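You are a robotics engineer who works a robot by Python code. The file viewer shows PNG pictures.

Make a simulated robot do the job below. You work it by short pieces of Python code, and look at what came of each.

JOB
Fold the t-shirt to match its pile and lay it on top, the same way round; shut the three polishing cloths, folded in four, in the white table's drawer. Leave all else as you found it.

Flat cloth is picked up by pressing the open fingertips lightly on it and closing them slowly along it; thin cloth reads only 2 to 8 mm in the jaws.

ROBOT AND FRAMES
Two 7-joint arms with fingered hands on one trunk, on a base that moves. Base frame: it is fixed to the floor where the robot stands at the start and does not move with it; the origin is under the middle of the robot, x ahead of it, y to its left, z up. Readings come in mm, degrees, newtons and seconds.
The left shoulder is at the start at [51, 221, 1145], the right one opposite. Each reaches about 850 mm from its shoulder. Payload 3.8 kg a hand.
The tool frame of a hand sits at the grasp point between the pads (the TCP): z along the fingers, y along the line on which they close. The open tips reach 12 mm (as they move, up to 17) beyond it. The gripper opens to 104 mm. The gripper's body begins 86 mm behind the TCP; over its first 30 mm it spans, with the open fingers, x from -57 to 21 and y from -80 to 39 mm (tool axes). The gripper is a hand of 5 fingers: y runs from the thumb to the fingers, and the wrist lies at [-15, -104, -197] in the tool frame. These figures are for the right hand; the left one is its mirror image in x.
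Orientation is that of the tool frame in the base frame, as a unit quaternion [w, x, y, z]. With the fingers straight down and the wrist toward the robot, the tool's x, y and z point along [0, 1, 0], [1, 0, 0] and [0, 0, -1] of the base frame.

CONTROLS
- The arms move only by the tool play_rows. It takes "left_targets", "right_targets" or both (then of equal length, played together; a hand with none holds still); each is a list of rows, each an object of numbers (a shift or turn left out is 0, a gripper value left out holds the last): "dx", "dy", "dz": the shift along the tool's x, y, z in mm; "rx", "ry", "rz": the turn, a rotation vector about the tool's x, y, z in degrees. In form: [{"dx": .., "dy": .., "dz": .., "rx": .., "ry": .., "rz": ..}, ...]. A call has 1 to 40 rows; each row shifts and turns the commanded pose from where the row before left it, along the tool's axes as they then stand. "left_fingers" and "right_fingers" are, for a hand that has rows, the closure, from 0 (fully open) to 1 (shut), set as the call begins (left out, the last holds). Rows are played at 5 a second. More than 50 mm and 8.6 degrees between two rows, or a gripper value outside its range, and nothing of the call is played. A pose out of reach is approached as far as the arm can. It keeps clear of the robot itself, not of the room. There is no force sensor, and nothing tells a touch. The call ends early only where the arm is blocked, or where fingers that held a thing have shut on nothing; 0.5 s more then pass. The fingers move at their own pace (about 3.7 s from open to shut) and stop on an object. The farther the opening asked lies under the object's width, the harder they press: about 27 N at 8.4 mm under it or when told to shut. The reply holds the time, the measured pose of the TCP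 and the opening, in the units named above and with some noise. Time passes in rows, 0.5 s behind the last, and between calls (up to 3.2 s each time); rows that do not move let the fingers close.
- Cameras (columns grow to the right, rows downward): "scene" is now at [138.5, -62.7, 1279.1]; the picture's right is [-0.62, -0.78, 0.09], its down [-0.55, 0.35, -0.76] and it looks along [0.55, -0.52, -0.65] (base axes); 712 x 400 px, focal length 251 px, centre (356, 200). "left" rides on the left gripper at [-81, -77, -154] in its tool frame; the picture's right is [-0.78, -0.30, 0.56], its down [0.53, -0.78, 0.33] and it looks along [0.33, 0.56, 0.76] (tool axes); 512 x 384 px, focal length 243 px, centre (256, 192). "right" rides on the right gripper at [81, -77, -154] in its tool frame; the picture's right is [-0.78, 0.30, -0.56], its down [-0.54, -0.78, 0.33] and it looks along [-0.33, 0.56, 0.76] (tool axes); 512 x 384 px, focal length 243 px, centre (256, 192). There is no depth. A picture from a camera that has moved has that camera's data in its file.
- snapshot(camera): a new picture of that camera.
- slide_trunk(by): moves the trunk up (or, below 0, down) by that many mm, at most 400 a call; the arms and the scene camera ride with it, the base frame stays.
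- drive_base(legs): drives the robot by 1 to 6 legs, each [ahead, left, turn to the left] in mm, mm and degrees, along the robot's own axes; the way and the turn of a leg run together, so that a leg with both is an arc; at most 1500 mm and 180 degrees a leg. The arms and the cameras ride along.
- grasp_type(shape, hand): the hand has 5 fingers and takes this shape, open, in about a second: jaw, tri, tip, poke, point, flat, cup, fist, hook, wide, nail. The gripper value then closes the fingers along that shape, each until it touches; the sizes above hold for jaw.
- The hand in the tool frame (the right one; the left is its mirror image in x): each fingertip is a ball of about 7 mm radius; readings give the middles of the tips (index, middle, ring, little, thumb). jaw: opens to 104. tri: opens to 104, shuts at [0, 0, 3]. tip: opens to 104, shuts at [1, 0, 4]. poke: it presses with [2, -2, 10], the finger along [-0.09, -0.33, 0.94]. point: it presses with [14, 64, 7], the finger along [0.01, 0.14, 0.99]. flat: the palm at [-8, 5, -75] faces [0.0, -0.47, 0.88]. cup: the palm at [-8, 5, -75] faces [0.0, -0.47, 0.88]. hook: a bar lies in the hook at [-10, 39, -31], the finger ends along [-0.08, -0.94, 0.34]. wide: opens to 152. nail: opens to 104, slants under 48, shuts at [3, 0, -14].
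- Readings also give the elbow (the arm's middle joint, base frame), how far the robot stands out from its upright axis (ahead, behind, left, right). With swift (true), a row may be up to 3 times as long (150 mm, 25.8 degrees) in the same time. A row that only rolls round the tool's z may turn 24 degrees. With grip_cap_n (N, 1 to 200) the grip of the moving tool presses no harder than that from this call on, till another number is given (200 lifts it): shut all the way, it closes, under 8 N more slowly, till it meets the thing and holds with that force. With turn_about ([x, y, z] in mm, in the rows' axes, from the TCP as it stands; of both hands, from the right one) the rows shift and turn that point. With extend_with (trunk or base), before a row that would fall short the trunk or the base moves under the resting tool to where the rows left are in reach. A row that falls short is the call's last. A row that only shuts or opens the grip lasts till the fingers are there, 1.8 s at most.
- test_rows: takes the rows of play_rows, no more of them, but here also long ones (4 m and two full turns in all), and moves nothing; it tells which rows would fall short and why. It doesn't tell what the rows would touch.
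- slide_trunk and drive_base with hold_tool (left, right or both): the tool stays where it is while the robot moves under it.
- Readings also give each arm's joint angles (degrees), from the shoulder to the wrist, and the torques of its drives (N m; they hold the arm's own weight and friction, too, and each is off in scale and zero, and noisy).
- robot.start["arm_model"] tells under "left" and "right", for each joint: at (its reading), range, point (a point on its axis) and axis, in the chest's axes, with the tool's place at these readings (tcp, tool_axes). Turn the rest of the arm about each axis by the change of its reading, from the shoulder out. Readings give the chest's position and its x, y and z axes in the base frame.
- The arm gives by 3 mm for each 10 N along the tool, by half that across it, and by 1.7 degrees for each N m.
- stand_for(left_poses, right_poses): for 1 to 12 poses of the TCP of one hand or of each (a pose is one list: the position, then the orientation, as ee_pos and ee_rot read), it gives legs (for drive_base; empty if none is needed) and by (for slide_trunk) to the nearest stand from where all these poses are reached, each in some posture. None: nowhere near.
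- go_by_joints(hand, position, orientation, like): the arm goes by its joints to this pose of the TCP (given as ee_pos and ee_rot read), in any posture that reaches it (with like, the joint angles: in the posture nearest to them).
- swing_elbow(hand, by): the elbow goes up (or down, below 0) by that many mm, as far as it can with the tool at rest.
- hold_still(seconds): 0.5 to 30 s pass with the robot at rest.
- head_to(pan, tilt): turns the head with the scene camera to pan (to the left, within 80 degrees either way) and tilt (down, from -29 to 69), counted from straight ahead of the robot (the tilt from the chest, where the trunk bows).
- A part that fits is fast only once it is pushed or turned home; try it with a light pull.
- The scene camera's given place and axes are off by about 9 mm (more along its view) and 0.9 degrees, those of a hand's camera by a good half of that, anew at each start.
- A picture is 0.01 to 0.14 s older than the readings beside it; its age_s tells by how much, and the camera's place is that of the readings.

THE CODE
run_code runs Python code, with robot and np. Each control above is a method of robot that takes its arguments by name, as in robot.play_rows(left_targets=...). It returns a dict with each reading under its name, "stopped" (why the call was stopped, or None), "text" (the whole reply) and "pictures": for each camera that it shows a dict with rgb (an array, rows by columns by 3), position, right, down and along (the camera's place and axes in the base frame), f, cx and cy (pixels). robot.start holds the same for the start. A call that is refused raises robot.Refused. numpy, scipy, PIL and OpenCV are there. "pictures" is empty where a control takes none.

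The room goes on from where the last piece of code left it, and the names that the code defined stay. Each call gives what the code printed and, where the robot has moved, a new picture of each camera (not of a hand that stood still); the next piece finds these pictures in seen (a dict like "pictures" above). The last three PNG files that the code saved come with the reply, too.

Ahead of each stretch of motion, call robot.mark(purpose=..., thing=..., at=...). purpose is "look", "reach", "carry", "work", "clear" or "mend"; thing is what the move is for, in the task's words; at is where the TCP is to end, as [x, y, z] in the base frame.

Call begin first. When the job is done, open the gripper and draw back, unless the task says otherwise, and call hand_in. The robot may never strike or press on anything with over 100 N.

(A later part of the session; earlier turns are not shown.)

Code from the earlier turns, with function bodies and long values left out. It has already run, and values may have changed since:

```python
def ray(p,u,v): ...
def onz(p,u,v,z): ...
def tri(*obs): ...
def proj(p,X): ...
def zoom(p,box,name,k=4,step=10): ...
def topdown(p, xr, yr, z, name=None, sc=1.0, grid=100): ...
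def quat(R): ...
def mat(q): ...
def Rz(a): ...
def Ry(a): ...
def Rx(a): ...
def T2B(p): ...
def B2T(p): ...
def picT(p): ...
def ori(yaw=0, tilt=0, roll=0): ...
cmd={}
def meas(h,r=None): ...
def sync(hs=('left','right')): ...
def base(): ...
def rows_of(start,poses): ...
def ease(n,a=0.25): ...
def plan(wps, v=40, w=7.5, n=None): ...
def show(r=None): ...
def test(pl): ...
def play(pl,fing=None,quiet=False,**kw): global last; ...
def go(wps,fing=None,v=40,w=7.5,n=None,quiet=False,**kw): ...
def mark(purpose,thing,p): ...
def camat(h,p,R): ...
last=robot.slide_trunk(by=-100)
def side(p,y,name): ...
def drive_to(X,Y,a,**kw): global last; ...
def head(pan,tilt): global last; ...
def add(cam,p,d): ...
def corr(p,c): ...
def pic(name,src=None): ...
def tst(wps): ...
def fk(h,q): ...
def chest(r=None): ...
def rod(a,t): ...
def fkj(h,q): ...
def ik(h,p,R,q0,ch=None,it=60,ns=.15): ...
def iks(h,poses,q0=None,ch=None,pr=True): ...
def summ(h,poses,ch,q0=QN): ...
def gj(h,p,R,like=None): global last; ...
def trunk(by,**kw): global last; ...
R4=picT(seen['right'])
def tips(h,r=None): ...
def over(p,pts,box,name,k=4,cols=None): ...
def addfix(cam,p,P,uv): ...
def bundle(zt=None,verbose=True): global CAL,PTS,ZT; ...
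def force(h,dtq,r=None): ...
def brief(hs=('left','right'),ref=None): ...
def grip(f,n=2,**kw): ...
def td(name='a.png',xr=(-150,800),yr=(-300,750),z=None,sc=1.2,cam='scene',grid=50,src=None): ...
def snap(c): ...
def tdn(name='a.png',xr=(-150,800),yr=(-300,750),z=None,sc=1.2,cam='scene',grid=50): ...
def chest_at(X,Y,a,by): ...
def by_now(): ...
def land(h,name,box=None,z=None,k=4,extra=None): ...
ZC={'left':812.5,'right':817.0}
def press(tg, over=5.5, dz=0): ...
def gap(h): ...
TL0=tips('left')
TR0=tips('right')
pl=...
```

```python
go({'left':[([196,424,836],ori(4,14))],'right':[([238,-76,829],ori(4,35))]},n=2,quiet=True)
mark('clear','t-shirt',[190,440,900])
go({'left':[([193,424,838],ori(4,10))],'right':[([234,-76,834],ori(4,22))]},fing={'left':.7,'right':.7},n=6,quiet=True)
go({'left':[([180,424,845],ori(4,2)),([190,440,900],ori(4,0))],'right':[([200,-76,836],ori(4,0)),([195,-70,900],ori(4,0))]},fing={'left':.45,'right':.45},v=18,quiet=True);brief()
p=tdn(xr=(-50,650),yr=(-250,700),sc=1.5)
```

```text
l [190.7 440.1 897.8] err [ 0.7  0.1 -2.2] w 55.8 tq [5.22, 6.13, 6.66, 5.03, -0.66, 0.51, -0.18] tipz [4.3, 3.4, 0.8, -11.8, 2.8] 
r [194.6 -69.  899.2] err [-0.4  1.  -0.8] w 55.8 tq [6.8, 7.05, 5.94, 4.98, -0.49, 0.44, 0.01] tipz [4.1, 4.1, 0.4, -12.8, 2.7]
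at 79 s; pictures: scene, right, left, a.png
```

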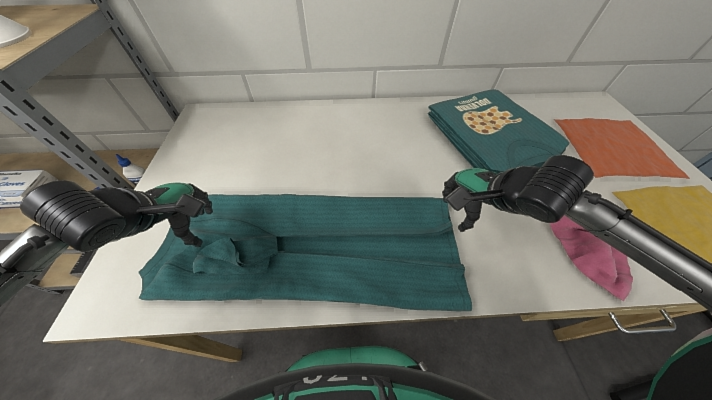

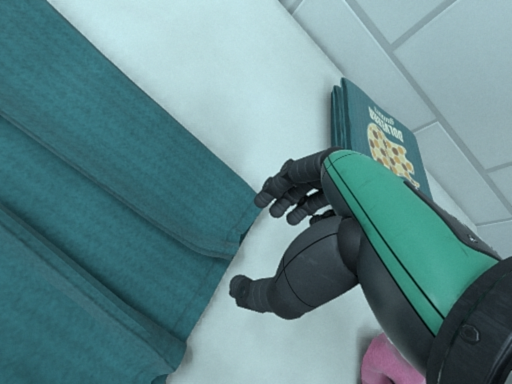

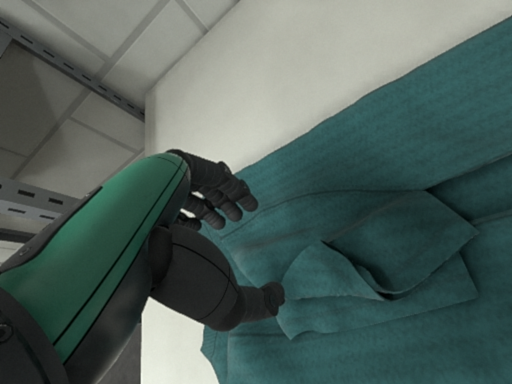

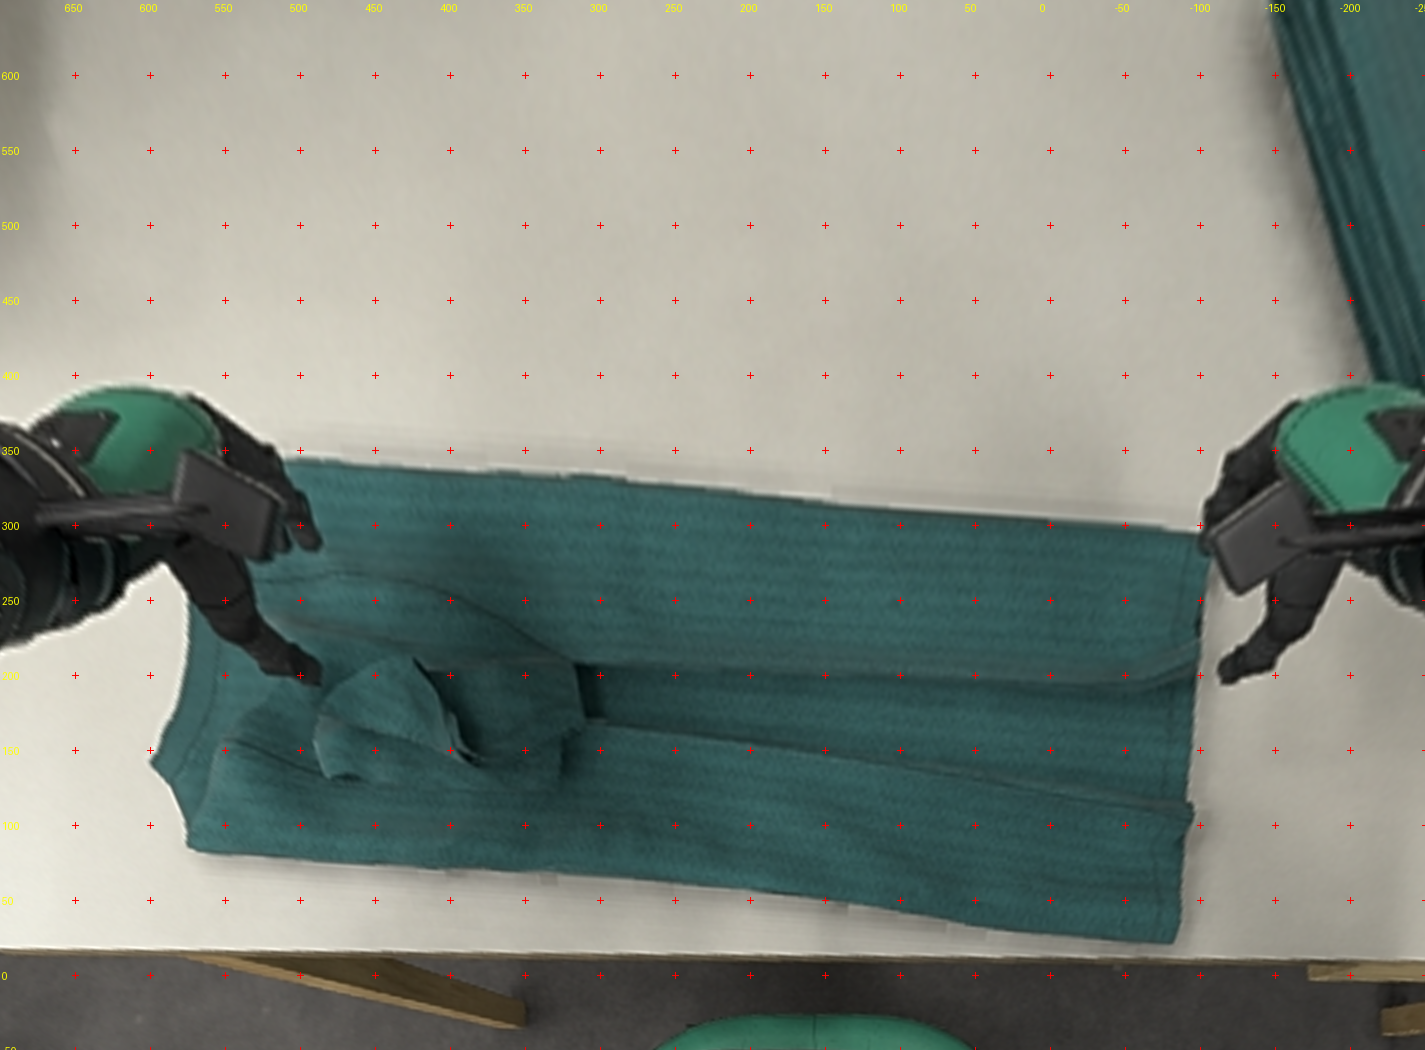

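```python
show()
pS=snap('scene');pL=snap('left')
zoom(pS,(120,180,320,310),'a.png',6);zoom(pL,(190,150,500,384),'b.png',4)
```

```text
t 79.1 stopped None base [-196.4  169.3   -0.3] chest [-205.8  166.6 1222.6] bow 4.1 [-293.0, 163.0] out [460.0, 380.0, 540.0, 550.0]
left [190.7 440.1 897.8] err [ 0.7  0.1 -2.2] 0.3deg w 55.8 q [-13.5, 55.8, -0.6, 136.6, 27.7, -72.5, 43.7] tq [5.22, 6.13, 6.66, 5.03, -0.66, 0.51, -0.18] elb [-187.6  628.7 1054.2]
right [194.6 -69.  899.2] err [-0.4  1.  -0.8] 0.3deg w 55.8 q [-4.0, 59.7, -11.7, 136.3, 30.3, -70.6, 43.3] tq [6.8, 7.05, 5.94, 4.98, -0.49, 0.44, 0.01] elb [-158.3 -303.6 1065. ]
at 79 s; pictures: a.png, b.png
```

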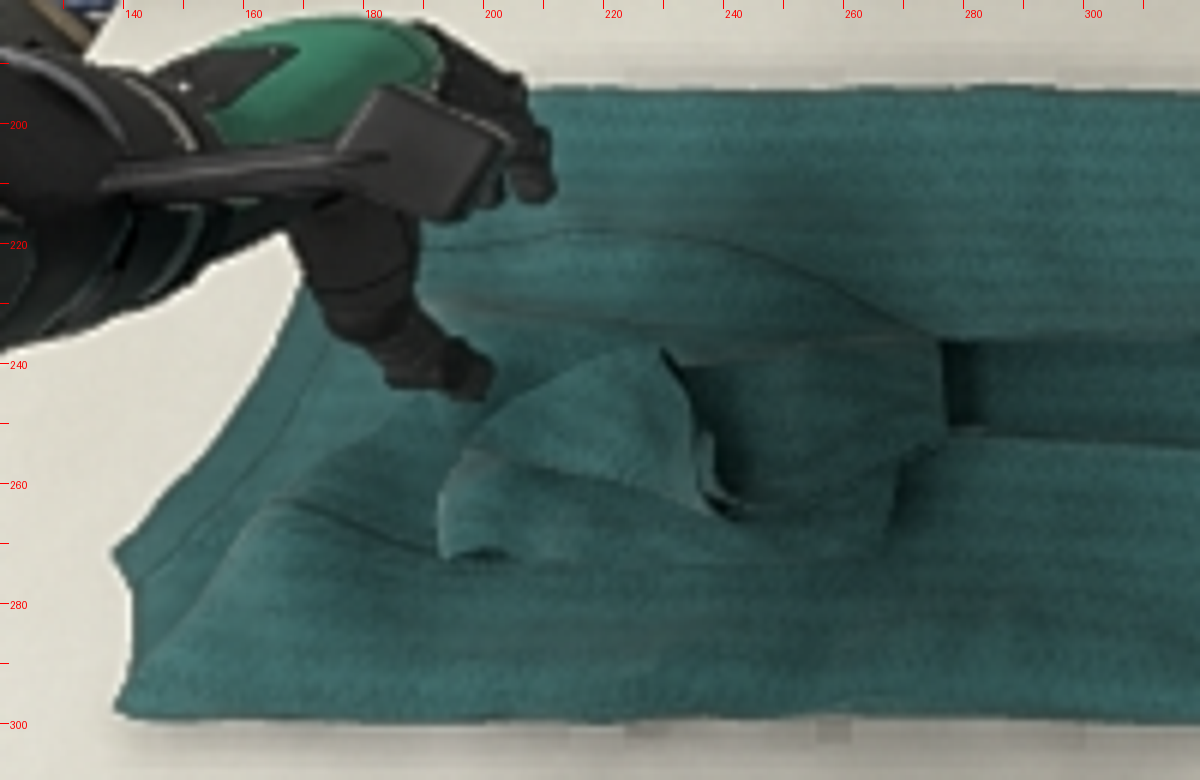

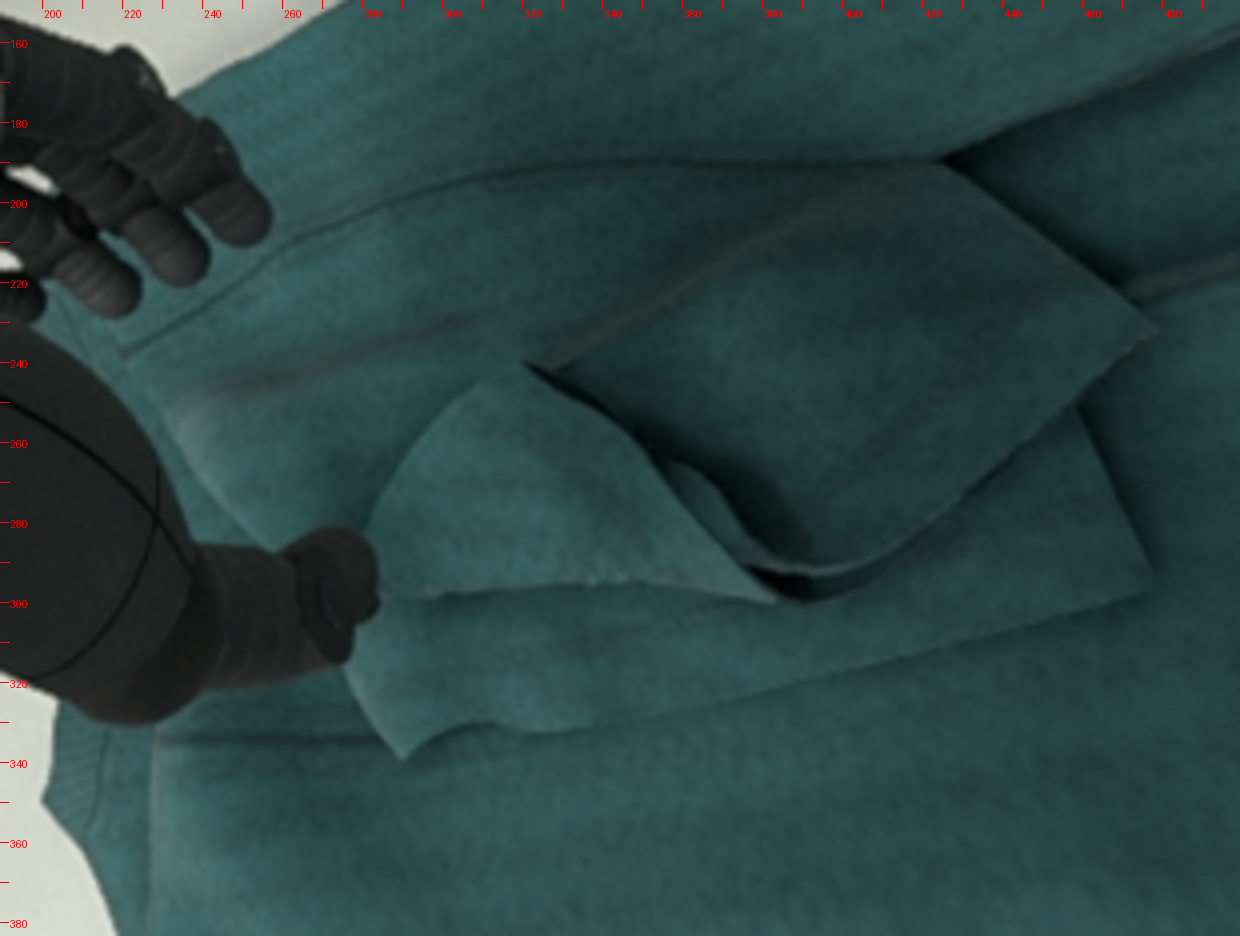

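```python
for n,a,b in (('tip',(229.5,237.3),(320.5,239.5)),('cuff',(241,266),(385,300)),('armpit',(276,236),(425,189)),('D2',(277.5,252),(479,231.5)),('nearE',(193,272.5),(290.5,339)),('N1',(138,271.5),(199.5,349.5))):
    print(n,tri((pS,*a),(pL,*b)))
```

```text
tip (array([189.9, 405.2, 844.2]), [0.4, 0.4])
cuff (array([133.8, 381. , 817. ]), [2.3, 2.3])
armpit (array([199.9, 313.1, 820.9]), [0.3, 0.3])
D2 (array([155.3, 303.1, 828.9]), [1.5, 1.5])
nearE (array([125.1, 472.2, 821.9]), [0.3, 0.3])
N1 (array([141.3, 600.1, 806.4]), [0.3, 0.3])
at 79 s; pictures: none, as the robot has not moved
```

```python
pR2=snap('right')
PB_=[PTS[k] for k in ('p1','p2','p3','p4','p5','p6','p7')]
over(pS,PB_,(415,80,585,195),'a.png',8)
over(pR2,PB_,(315,65,450,215),'b.png',7)
over(corr(R4,CAL['right']),PB_,(340,40,470,220),'c.png',6)
```

```text
at 79 s; pictures: a.png, b.png, c.png
```

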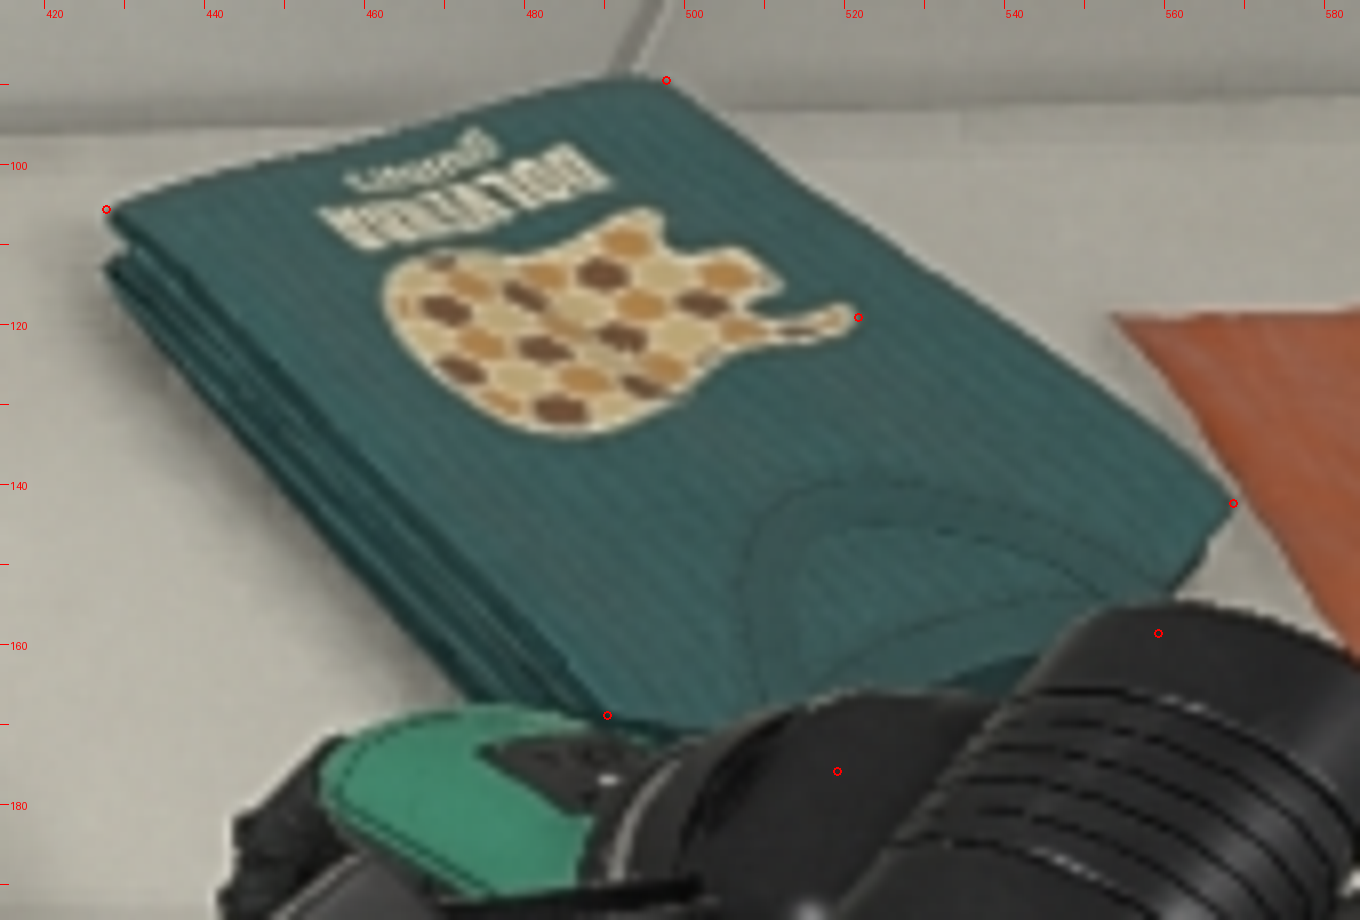

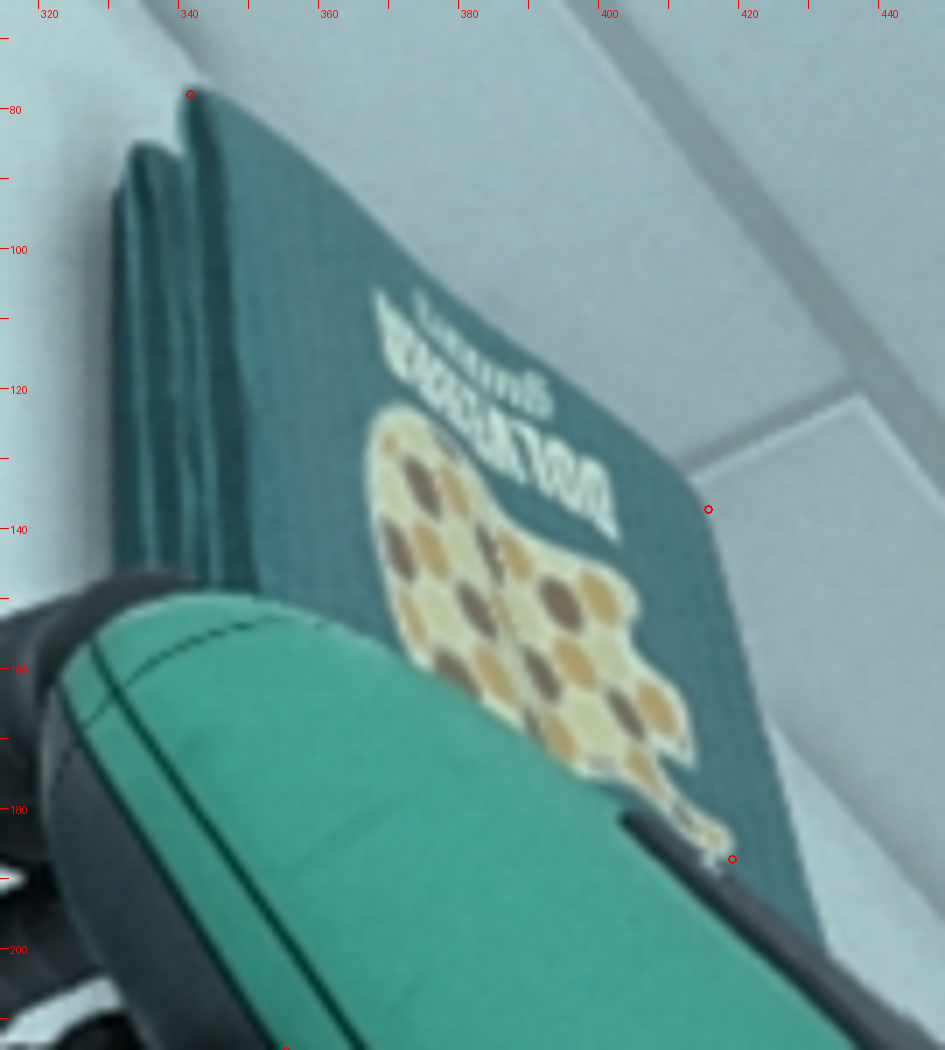

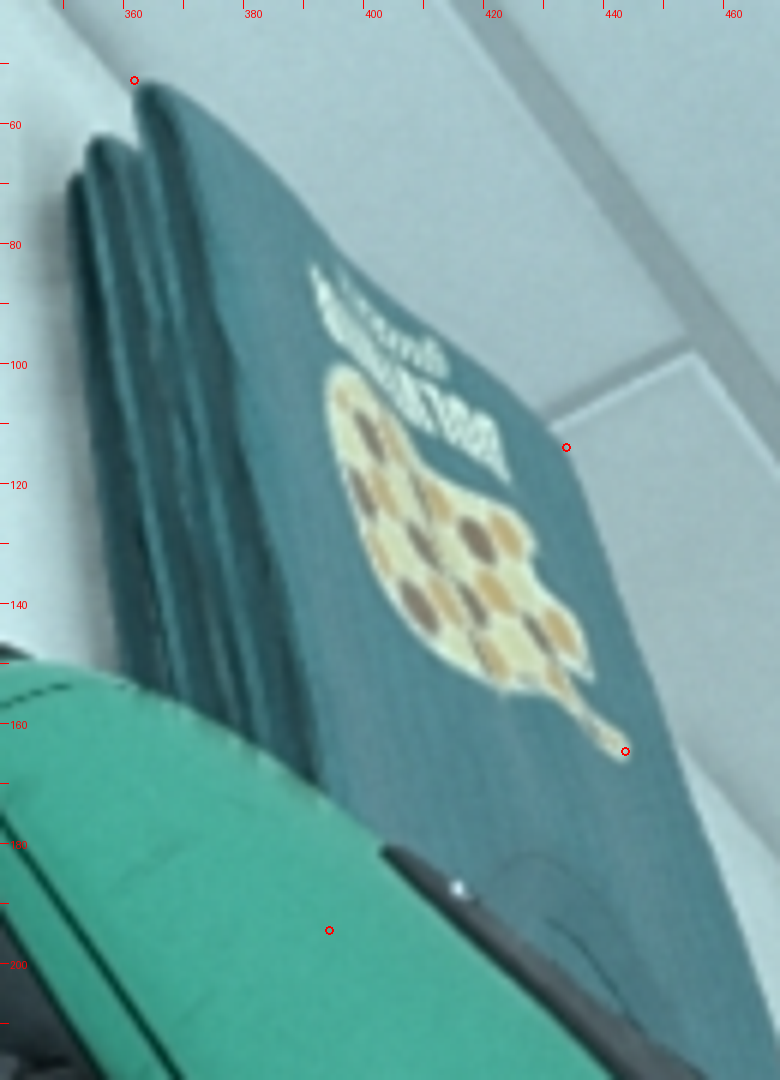

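```python
show()
def half_wps(lift=0):
    L=[];Rr=[]
    for s_,z in ((0,818),(-60,915),(-250,1060),(-430,915),(-505,835)):
        d=np.array([.087,.996,0])*s_
        L.append((np.array([103,532,z])+d,ori(-85,0)));Rr.append((np.array([315,520,z])+d,ori(95,0)))
    return L,Rr
L,Rr=half_wps()
for X,Y,a in ((-230,250,15),(-230,280,20),(-250,290,25),(-230,230,25),(-210,300,10)):
    ch=chest_at(X,Y,a,70);print(X,Y,a)
    print(' L',summ('left',L,ch,last['left_joint angles']));print(' R',summ('right',Rr,ch,last['right_joint angles']))
```

```text
t 79.1 stopped None base [-196.4  169.3   -0.3] chest [-205.8  166.6 1222.6] bow 4.1 [-293.0, 163.0] out [460.0, 380.0, 540.0, 550.0]
left [190.7 440.1 897.8] err [ 0.7  0.1 -2.2] 0.3deg w 55.8 q [-13.5, 55.8, -0.6, 136.6, 27.7, -72.5, 43.7] tq [5.22, 6.13, 6.66, 5.03, -0.66, 0.51, -0.18] elb [-187.6  628.7 1054.2]
right [194.6 -69.  899.2] err [-0.4  1.  -0.8] 0.3deg w 55.8 q [-4.0, 59.7, -11.7, 136.3, 30.3, -70.6, 43.3] tq [6.8, 7.05, 5.94, 4.98, -0.49, 0.44, 0.01] elb [-158.3 -303.6 1065. ]
-230 250 15
 L e0 m43 j4=99 j6=-72 | e0 m30 j4=114 j6=-73 | e0 m23 j4=121 j6=-73 | e0 m26 j4=102 j6=-60 | e0 m13 j4=83 j6=-56
 R e38 m16 j4=31 j6=-54 | e0 m32 j4=54 j6=-63 | e0 m38 j4=91 j6=-77 | e0 m48 j4=96 j6=-67 | e0 m50 j4=86 j6=-64
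-230 280 20
 L e0 m42 j4=97 j6=-73 | e0 m33 j4=111 j6=-73 | e0 m29 j4=115 j6=-71 | e0 m16 j4=94 j6=-59 | e0 m2 j4=73 j6=-57
 R e0 m25 j4=37 j6=-58 | e0 m45 j4=69 j6=-66 | e0 m37 j4=98 j6=-78 | e0 m46 j4=98 j6=-63 | e0 m38 j4=87 j6=-60
-250 290 25
 L e0 m41 j4=88 j6=-74 | e0 m41 j4=102 j6=-74 | e0 m37 j4=106 j6=-70 | e0 m8 j4=85 j6=-59 | e71 m0 j4=63 j6=-57
 R e0 m33 j4=43 j6=-59 | e0 m48 j4=72 j6=-67 | e0 m36 j4=98 j6=-79 | e0 m37 j4=96 j6=-60 | e0 m27 j4=84 j6=-58
-230 230 25
 L e0 m38 j4=87 j6=-77 | e0 m39 j4=103 j6=-76 | e0 m30 j4=114 j6=-73 | e0 m21 j4=99 j6=-59 | e0 m8 j4=81 j6=-59
 R e0 m21 j4=26 j6=-55 | e0 m44 j4=66 j6=-64 | e0 m39 j4=100 j6=-76 | e0 m40 j4=104 j6=-56 | e0 m33 j4=95 j6=-50
-210 300 10
 L e0 m33 j4=111 j6=-66 | e0 m20 j4=124 j6=-70 | e0 m18 j4=126 j6=-73 | e0 m22 j4=101 j6=-60 | e0 m8 j4=79 j6=-56
 R e0 m14 j4=28 j6=-57 | e0 m36 j4=65 j6=-65 | e0 m37 j4=94 j6=-78 | e0 m45 j4=94 j6=-70 | e0 m46 j4=82 j6=-69
at 79 s; pictures: none, as the robot has not moved
```

```python
Rb=ori(4,-24);ft=np.array([2,35,4.])
def tcp_for(tip,R,ft): return np.array(tip,float)-R@ft
mark('work','t-shirt',tcp_for([100,408,838],Rb,ft))
pl=plan({'left':[(tcp_for([228,408,850],Rb,ft),Rb),(tcp_for([208,408,836],Rb,ft),Rb),(tcp_for([160,408,841],Rb,ft),Rb),(tcp_for([105,408,838],Rb,ft),Rb),([95,450,900],ori(-15,-12))]},v=16);test(pl);play(pl,quiet=True);brief(['left'])
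pS=snap('scene');zoom(pS,(120,180,320,310),'a.png',6)
```

```text
['left hand would fall short: row 17 (row 17: joint 4 at its end (1 is at the shoulder); short by 15.0 mm and 4.0 degrees; the last pose is in reach with the trunk moved by 50.0 mm; with extend_with the robot looks for a place from which the rows are in reach)']
l [ 79.2 418.8 867.1] err [-15.8 -31.2 -32.9] w 55.8 tq [5.16, 6.22, 4.97, 4.11, -0.34, 0.25, -0.08] tipz [4.3, 3.4, 0.8, -11.8, 2.8]
at 83 s; pictures: scene, left, a.png
```

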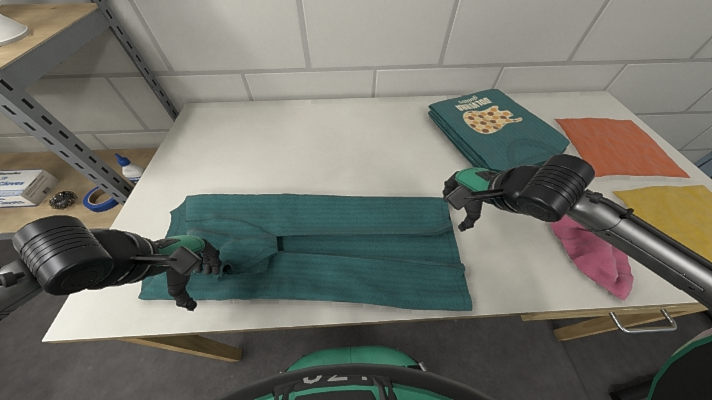

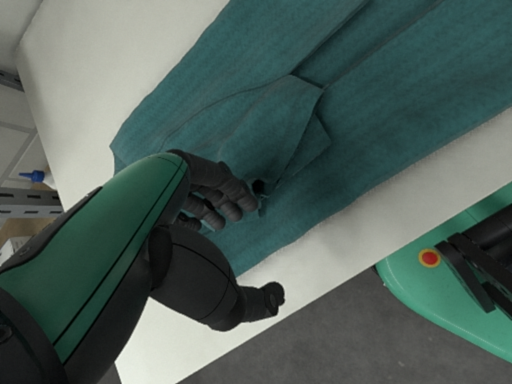

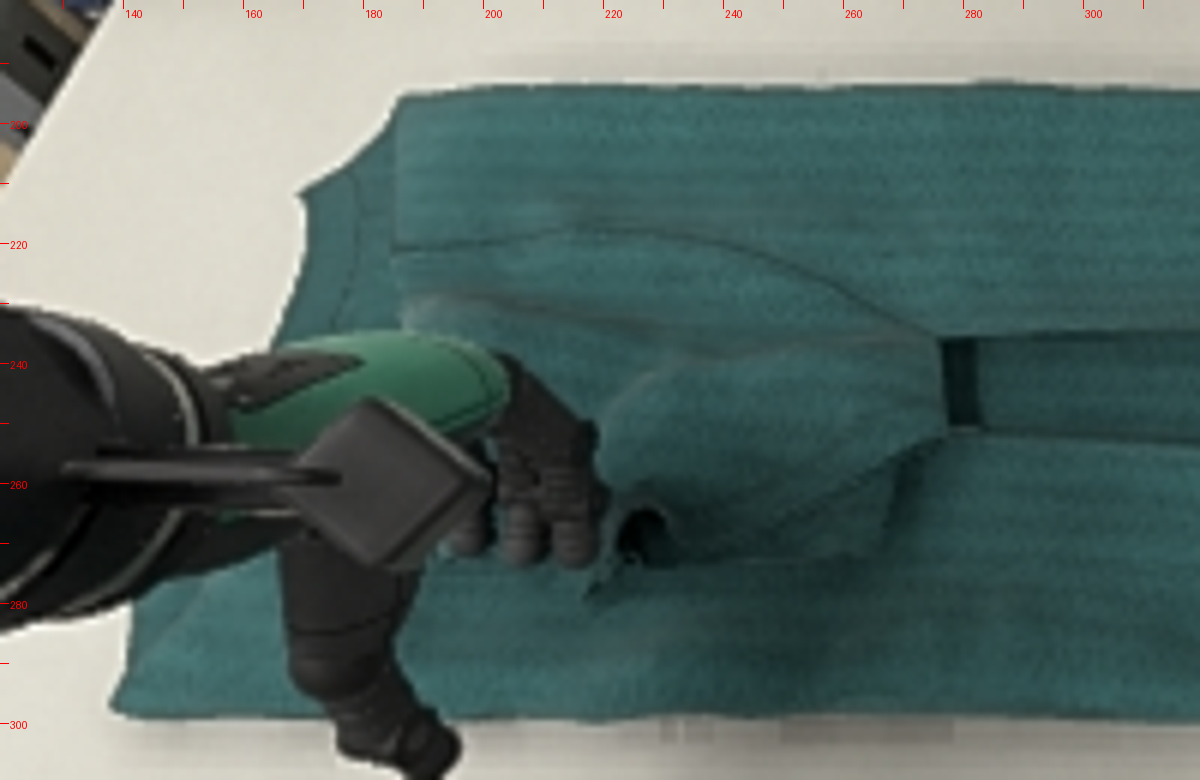

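```python
sync()
def play(pl,fing=None,quiet=False,check=True,**kw):
    global last
    n=len(next(iter(pl.values())))
    for i in range(0,n,40):
        a={h+'_targets':rows_of(cmd[h],l[i:i+40]) for h,l in pl.items()}
        if check:
            t=robot.test_rows(**a)
            if 'would fall short' in t['text']:
                raise RuntimeError('NOT PLAYED: '+' '.join(l[:500] for l in t['text'].split('\n') if 'fingertips' not in l))
        for h,f in (fing or {}).items(): a[h+'_fingers']=float(f)
        last=robot.play_rows(**a,**kw)
        for h,l in pl.items(): cmd[h]=l[i:i+40][-1]
        bad=[h for h in pl if np.linalg.norm(meas(h)[0]-cmd[h][0])>14]
        if last['stopped'] or bad:
            print('STOPPED',last['stopped'],bad,[l for l in last['text'].split('\n') if not l.startswith(('left_','right_'))]);show();sync(pl.keys());raise RuntimeError('stopped')
    if not quiet: show()
    return True
mark('reach','t-shirt',[103,532,860])
go({'left':[([90,455,900],ori(-25,-15))]},quiet=True)
drive_to(-225,265,18)
trunk(-15)
pl=plan({'left':[([103,532,855],ori(-85))],'right':[([260,300,930],ori(60)),][:0]+[([315,520,870],ori(95))]});test(pl)
```

```text
t 85.8 stopped None base [-224.3  262.6   18.1] chest [-234.9  261.3 1222.3] bow 4.1 [-294.0, 163.0] out [460.0, 370.0, 560.0, 550.0]
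left [-44.9 627.2 900. ] err [0. 0. 0.] 0.0deg w 55.8 q [-41.2, 61.2, 28.3, 142.3, 58.4, -71.6, 9.4] tq [3.32, 5.03, 5.95, 3.56, 0.04, 0.48, -0.22] elb [-416.7  709.8 1111. ]
right [219.4 162.3 899.3] err [0. 0. 0.] 0.0deg w 55.8 q [-4.0, 59.7, -11.5, 136.3, 30.4, -70.6, 43.2] tq [6.72, 7.14, 5.55, 4.72, -0.64, 0.46, -0.01] elb [ -42.5 -171.1 1064.9]
['every row is in reach']
at 87 s; pictures: scene, right, left
```

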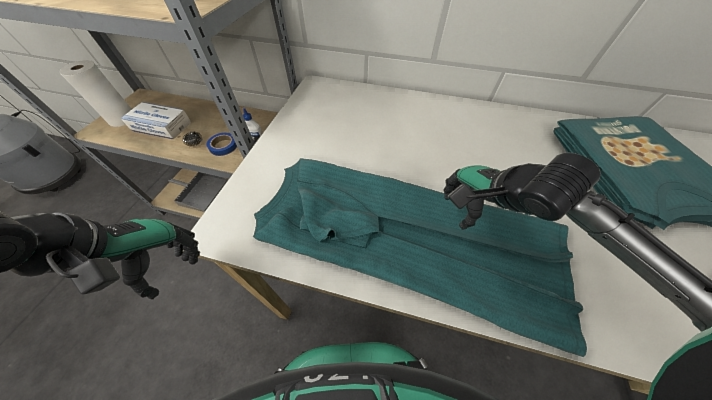

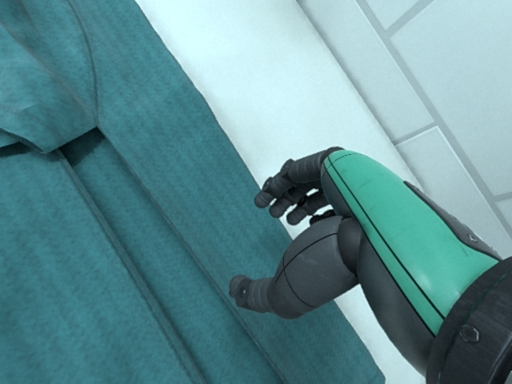

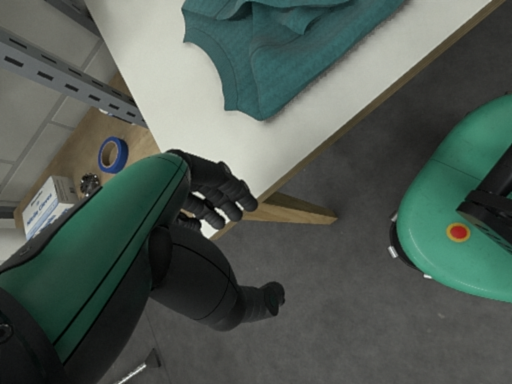

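```python
td('c.png',xr=(-50,450),yr=(-200,700),sc=1.6,z=ZT+8)
pl=plan({'left':[([103,532,852],ori(-85))],'right':[([315,520,862],ori(95))]});play(pl,fing={'left':.5,'right':.5})
pL=land('left','a.png',z=ZT+9);pR=land('right','b.png',z=ZT+9)
```

```text
t 90.0 stopped None base [-224.2  262.5   18.1] chest [-230.4  261.8 1207.2] bow 4.9 [-279.0, 178.0] out [660.0, 370.0, 480.0, 360.0]
left [103.4 531.8 851.3] err [ 0.4 -0.2 -0.7] 0.2deg w 52.4 q [27.5, 41.6, -29.5, 103.9, 82.4, -88.1, -68.3] tq [10.35, 2.94, 7.17, 5.67, 0.77, 0.31, -0.1] elb [-213.2  692.4 1002.8]
right [315.1 519.8 861.3] err [ 0.1 -0.2 -0.7] 0.5deg w 52.4 q [63.8, -3.5, -44.4, 41.5, 63.6, -67.4, -51.5] tq [18.55, -2.99, 3.62, 5.92, 0.6, 0.31, -0.07] elb [ 111.1  181.7 1072. ]
at 90 s; pictures: scene, right, left, c.png, a.png, b.png
```

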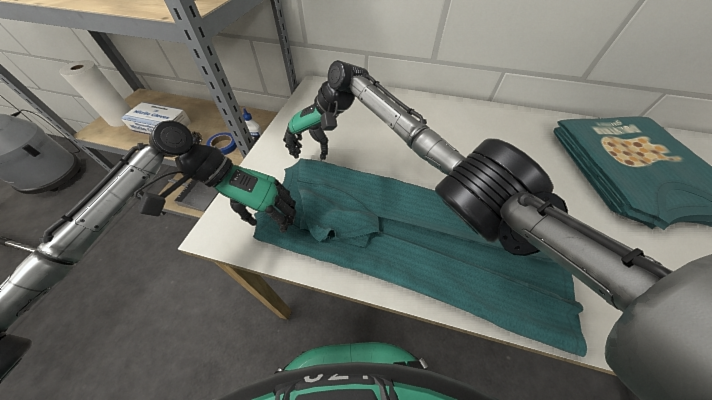

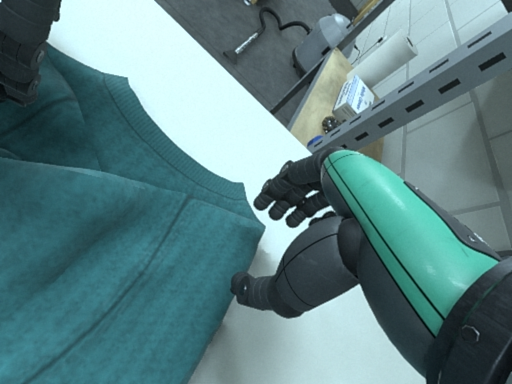

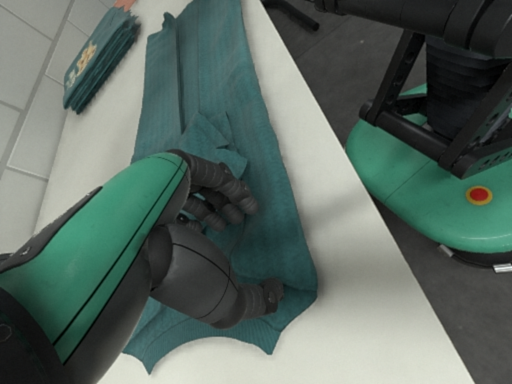

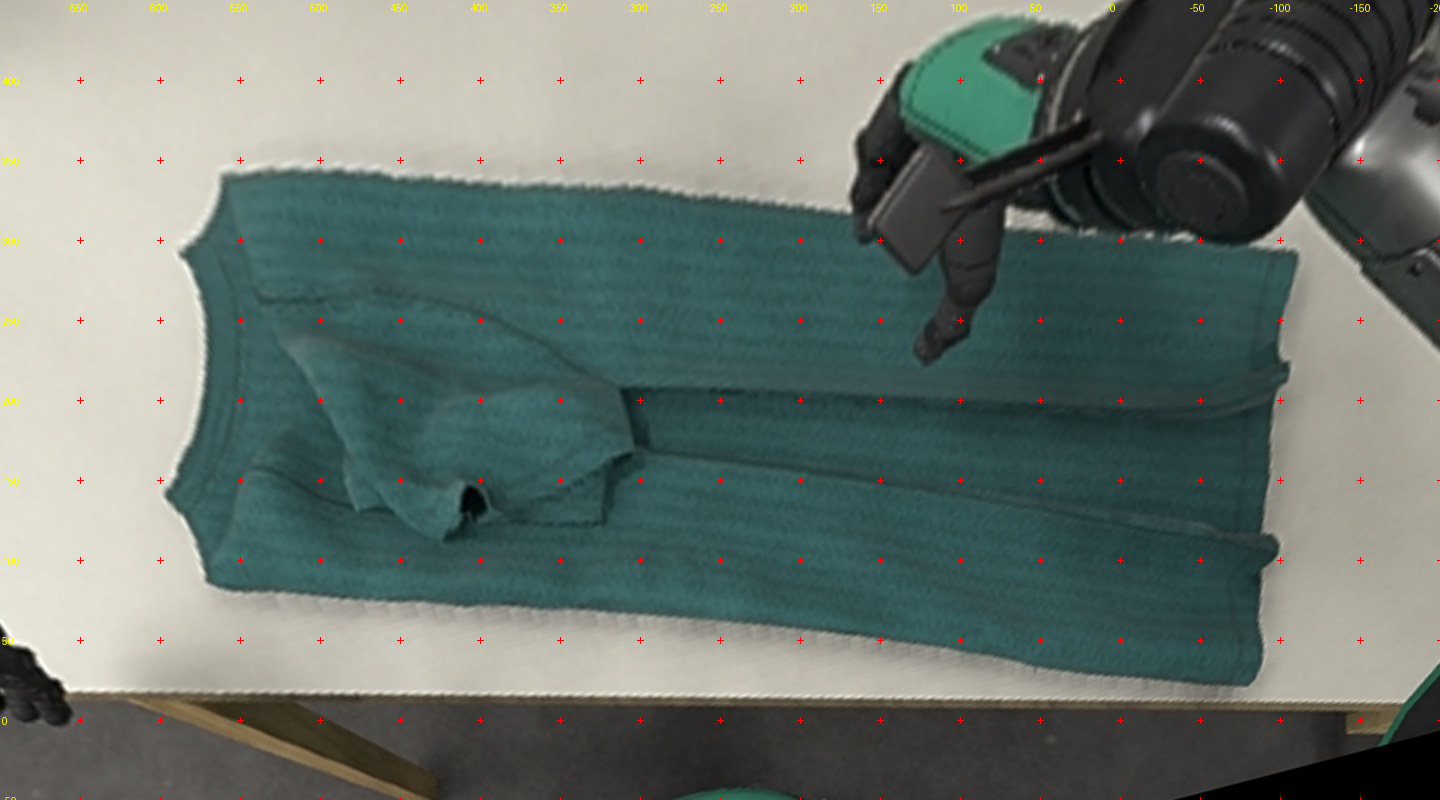

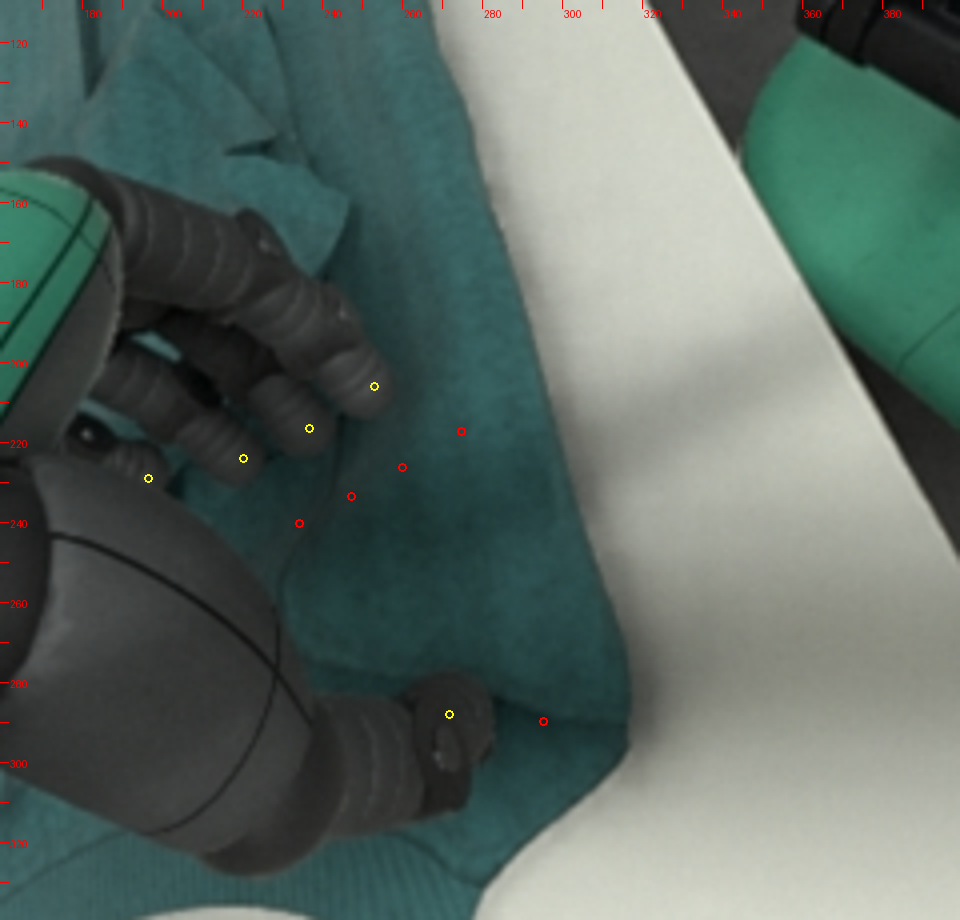

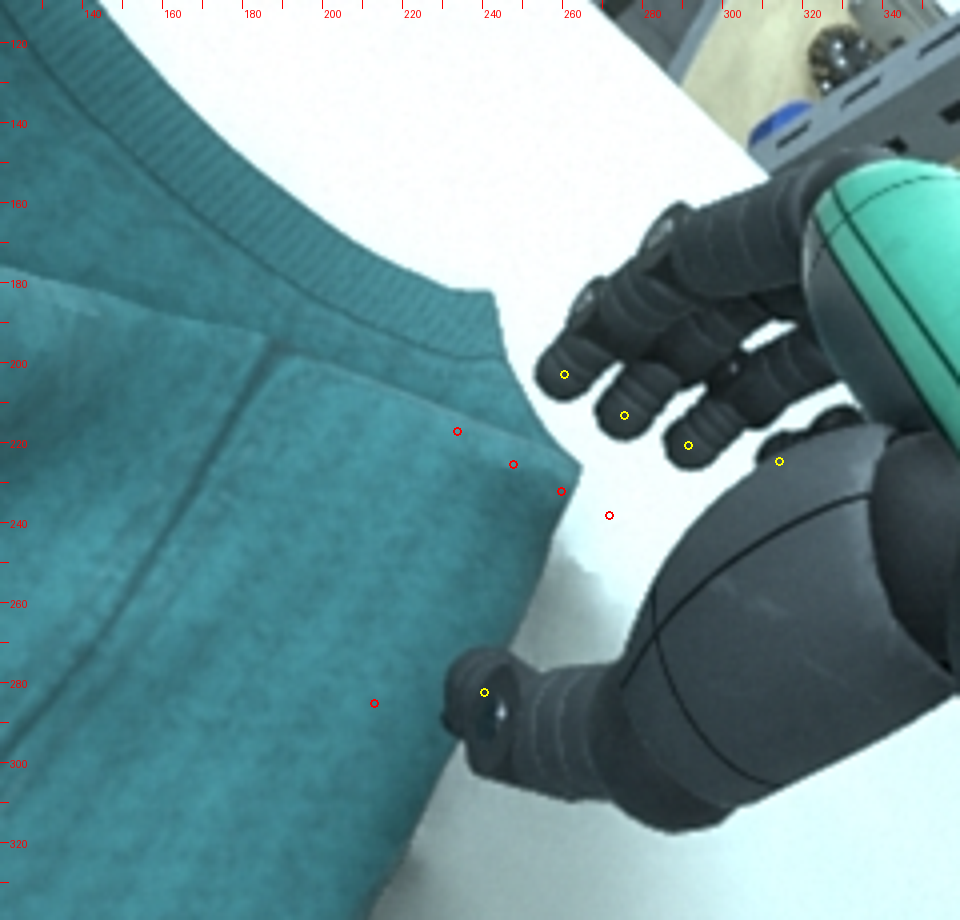

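```python
mark('work','t-shirt',[101,524,815])
press({'left':(101,524,ori(-85)),'right':(315,519,ori(95))},over=6,dz=3)
grip({'left':1,'right':1});brief();print(gap('left'),gap('right'))
zoom(snap('left'),(150,160,350,384),'a.png',4);zoom(snap('right'),(120,130,340,330),'b.png',4)
p=tdn('c.png',xr=(-50,450),yr=(-200,700),sc=1.6,z=ZT+8)
```

```text
pressed by {'left': np.float64(4.6), 'right': np.float64(3.7)} {'left': np.float64(814.1), 'right': np.float64(817.7)}
pressed by {'left': np.float64(5.0), 'right': np.float64(6.1)} {'left': np.float64(814.5), 'right': np.float64(817.8)}
l [101.4 523.  814.7] err [ 0.4 -1.   4.5] w 2.7 tq [6.34, 3.6, 3.75, 2.48, -0.27, -0.24, -0.13] tipz [4.4, 4.6, 0.2, -12.3, 1.7] 
r [313.7 519.7 817.6] err [-1.3  0.7  5.2] w 0.0 tq [13.3, -0.77, 1.84, 2.53, -0.24, 0.34, -0.15] tipz [2.6, 4.1, 0.2, -12.0, 1.8] 
([17.7, 18.7], 16.0) ([18.9, 23.3], 18.8)
at 97 s; pictures: scene, right, left, a.png, b.png, c.png
```

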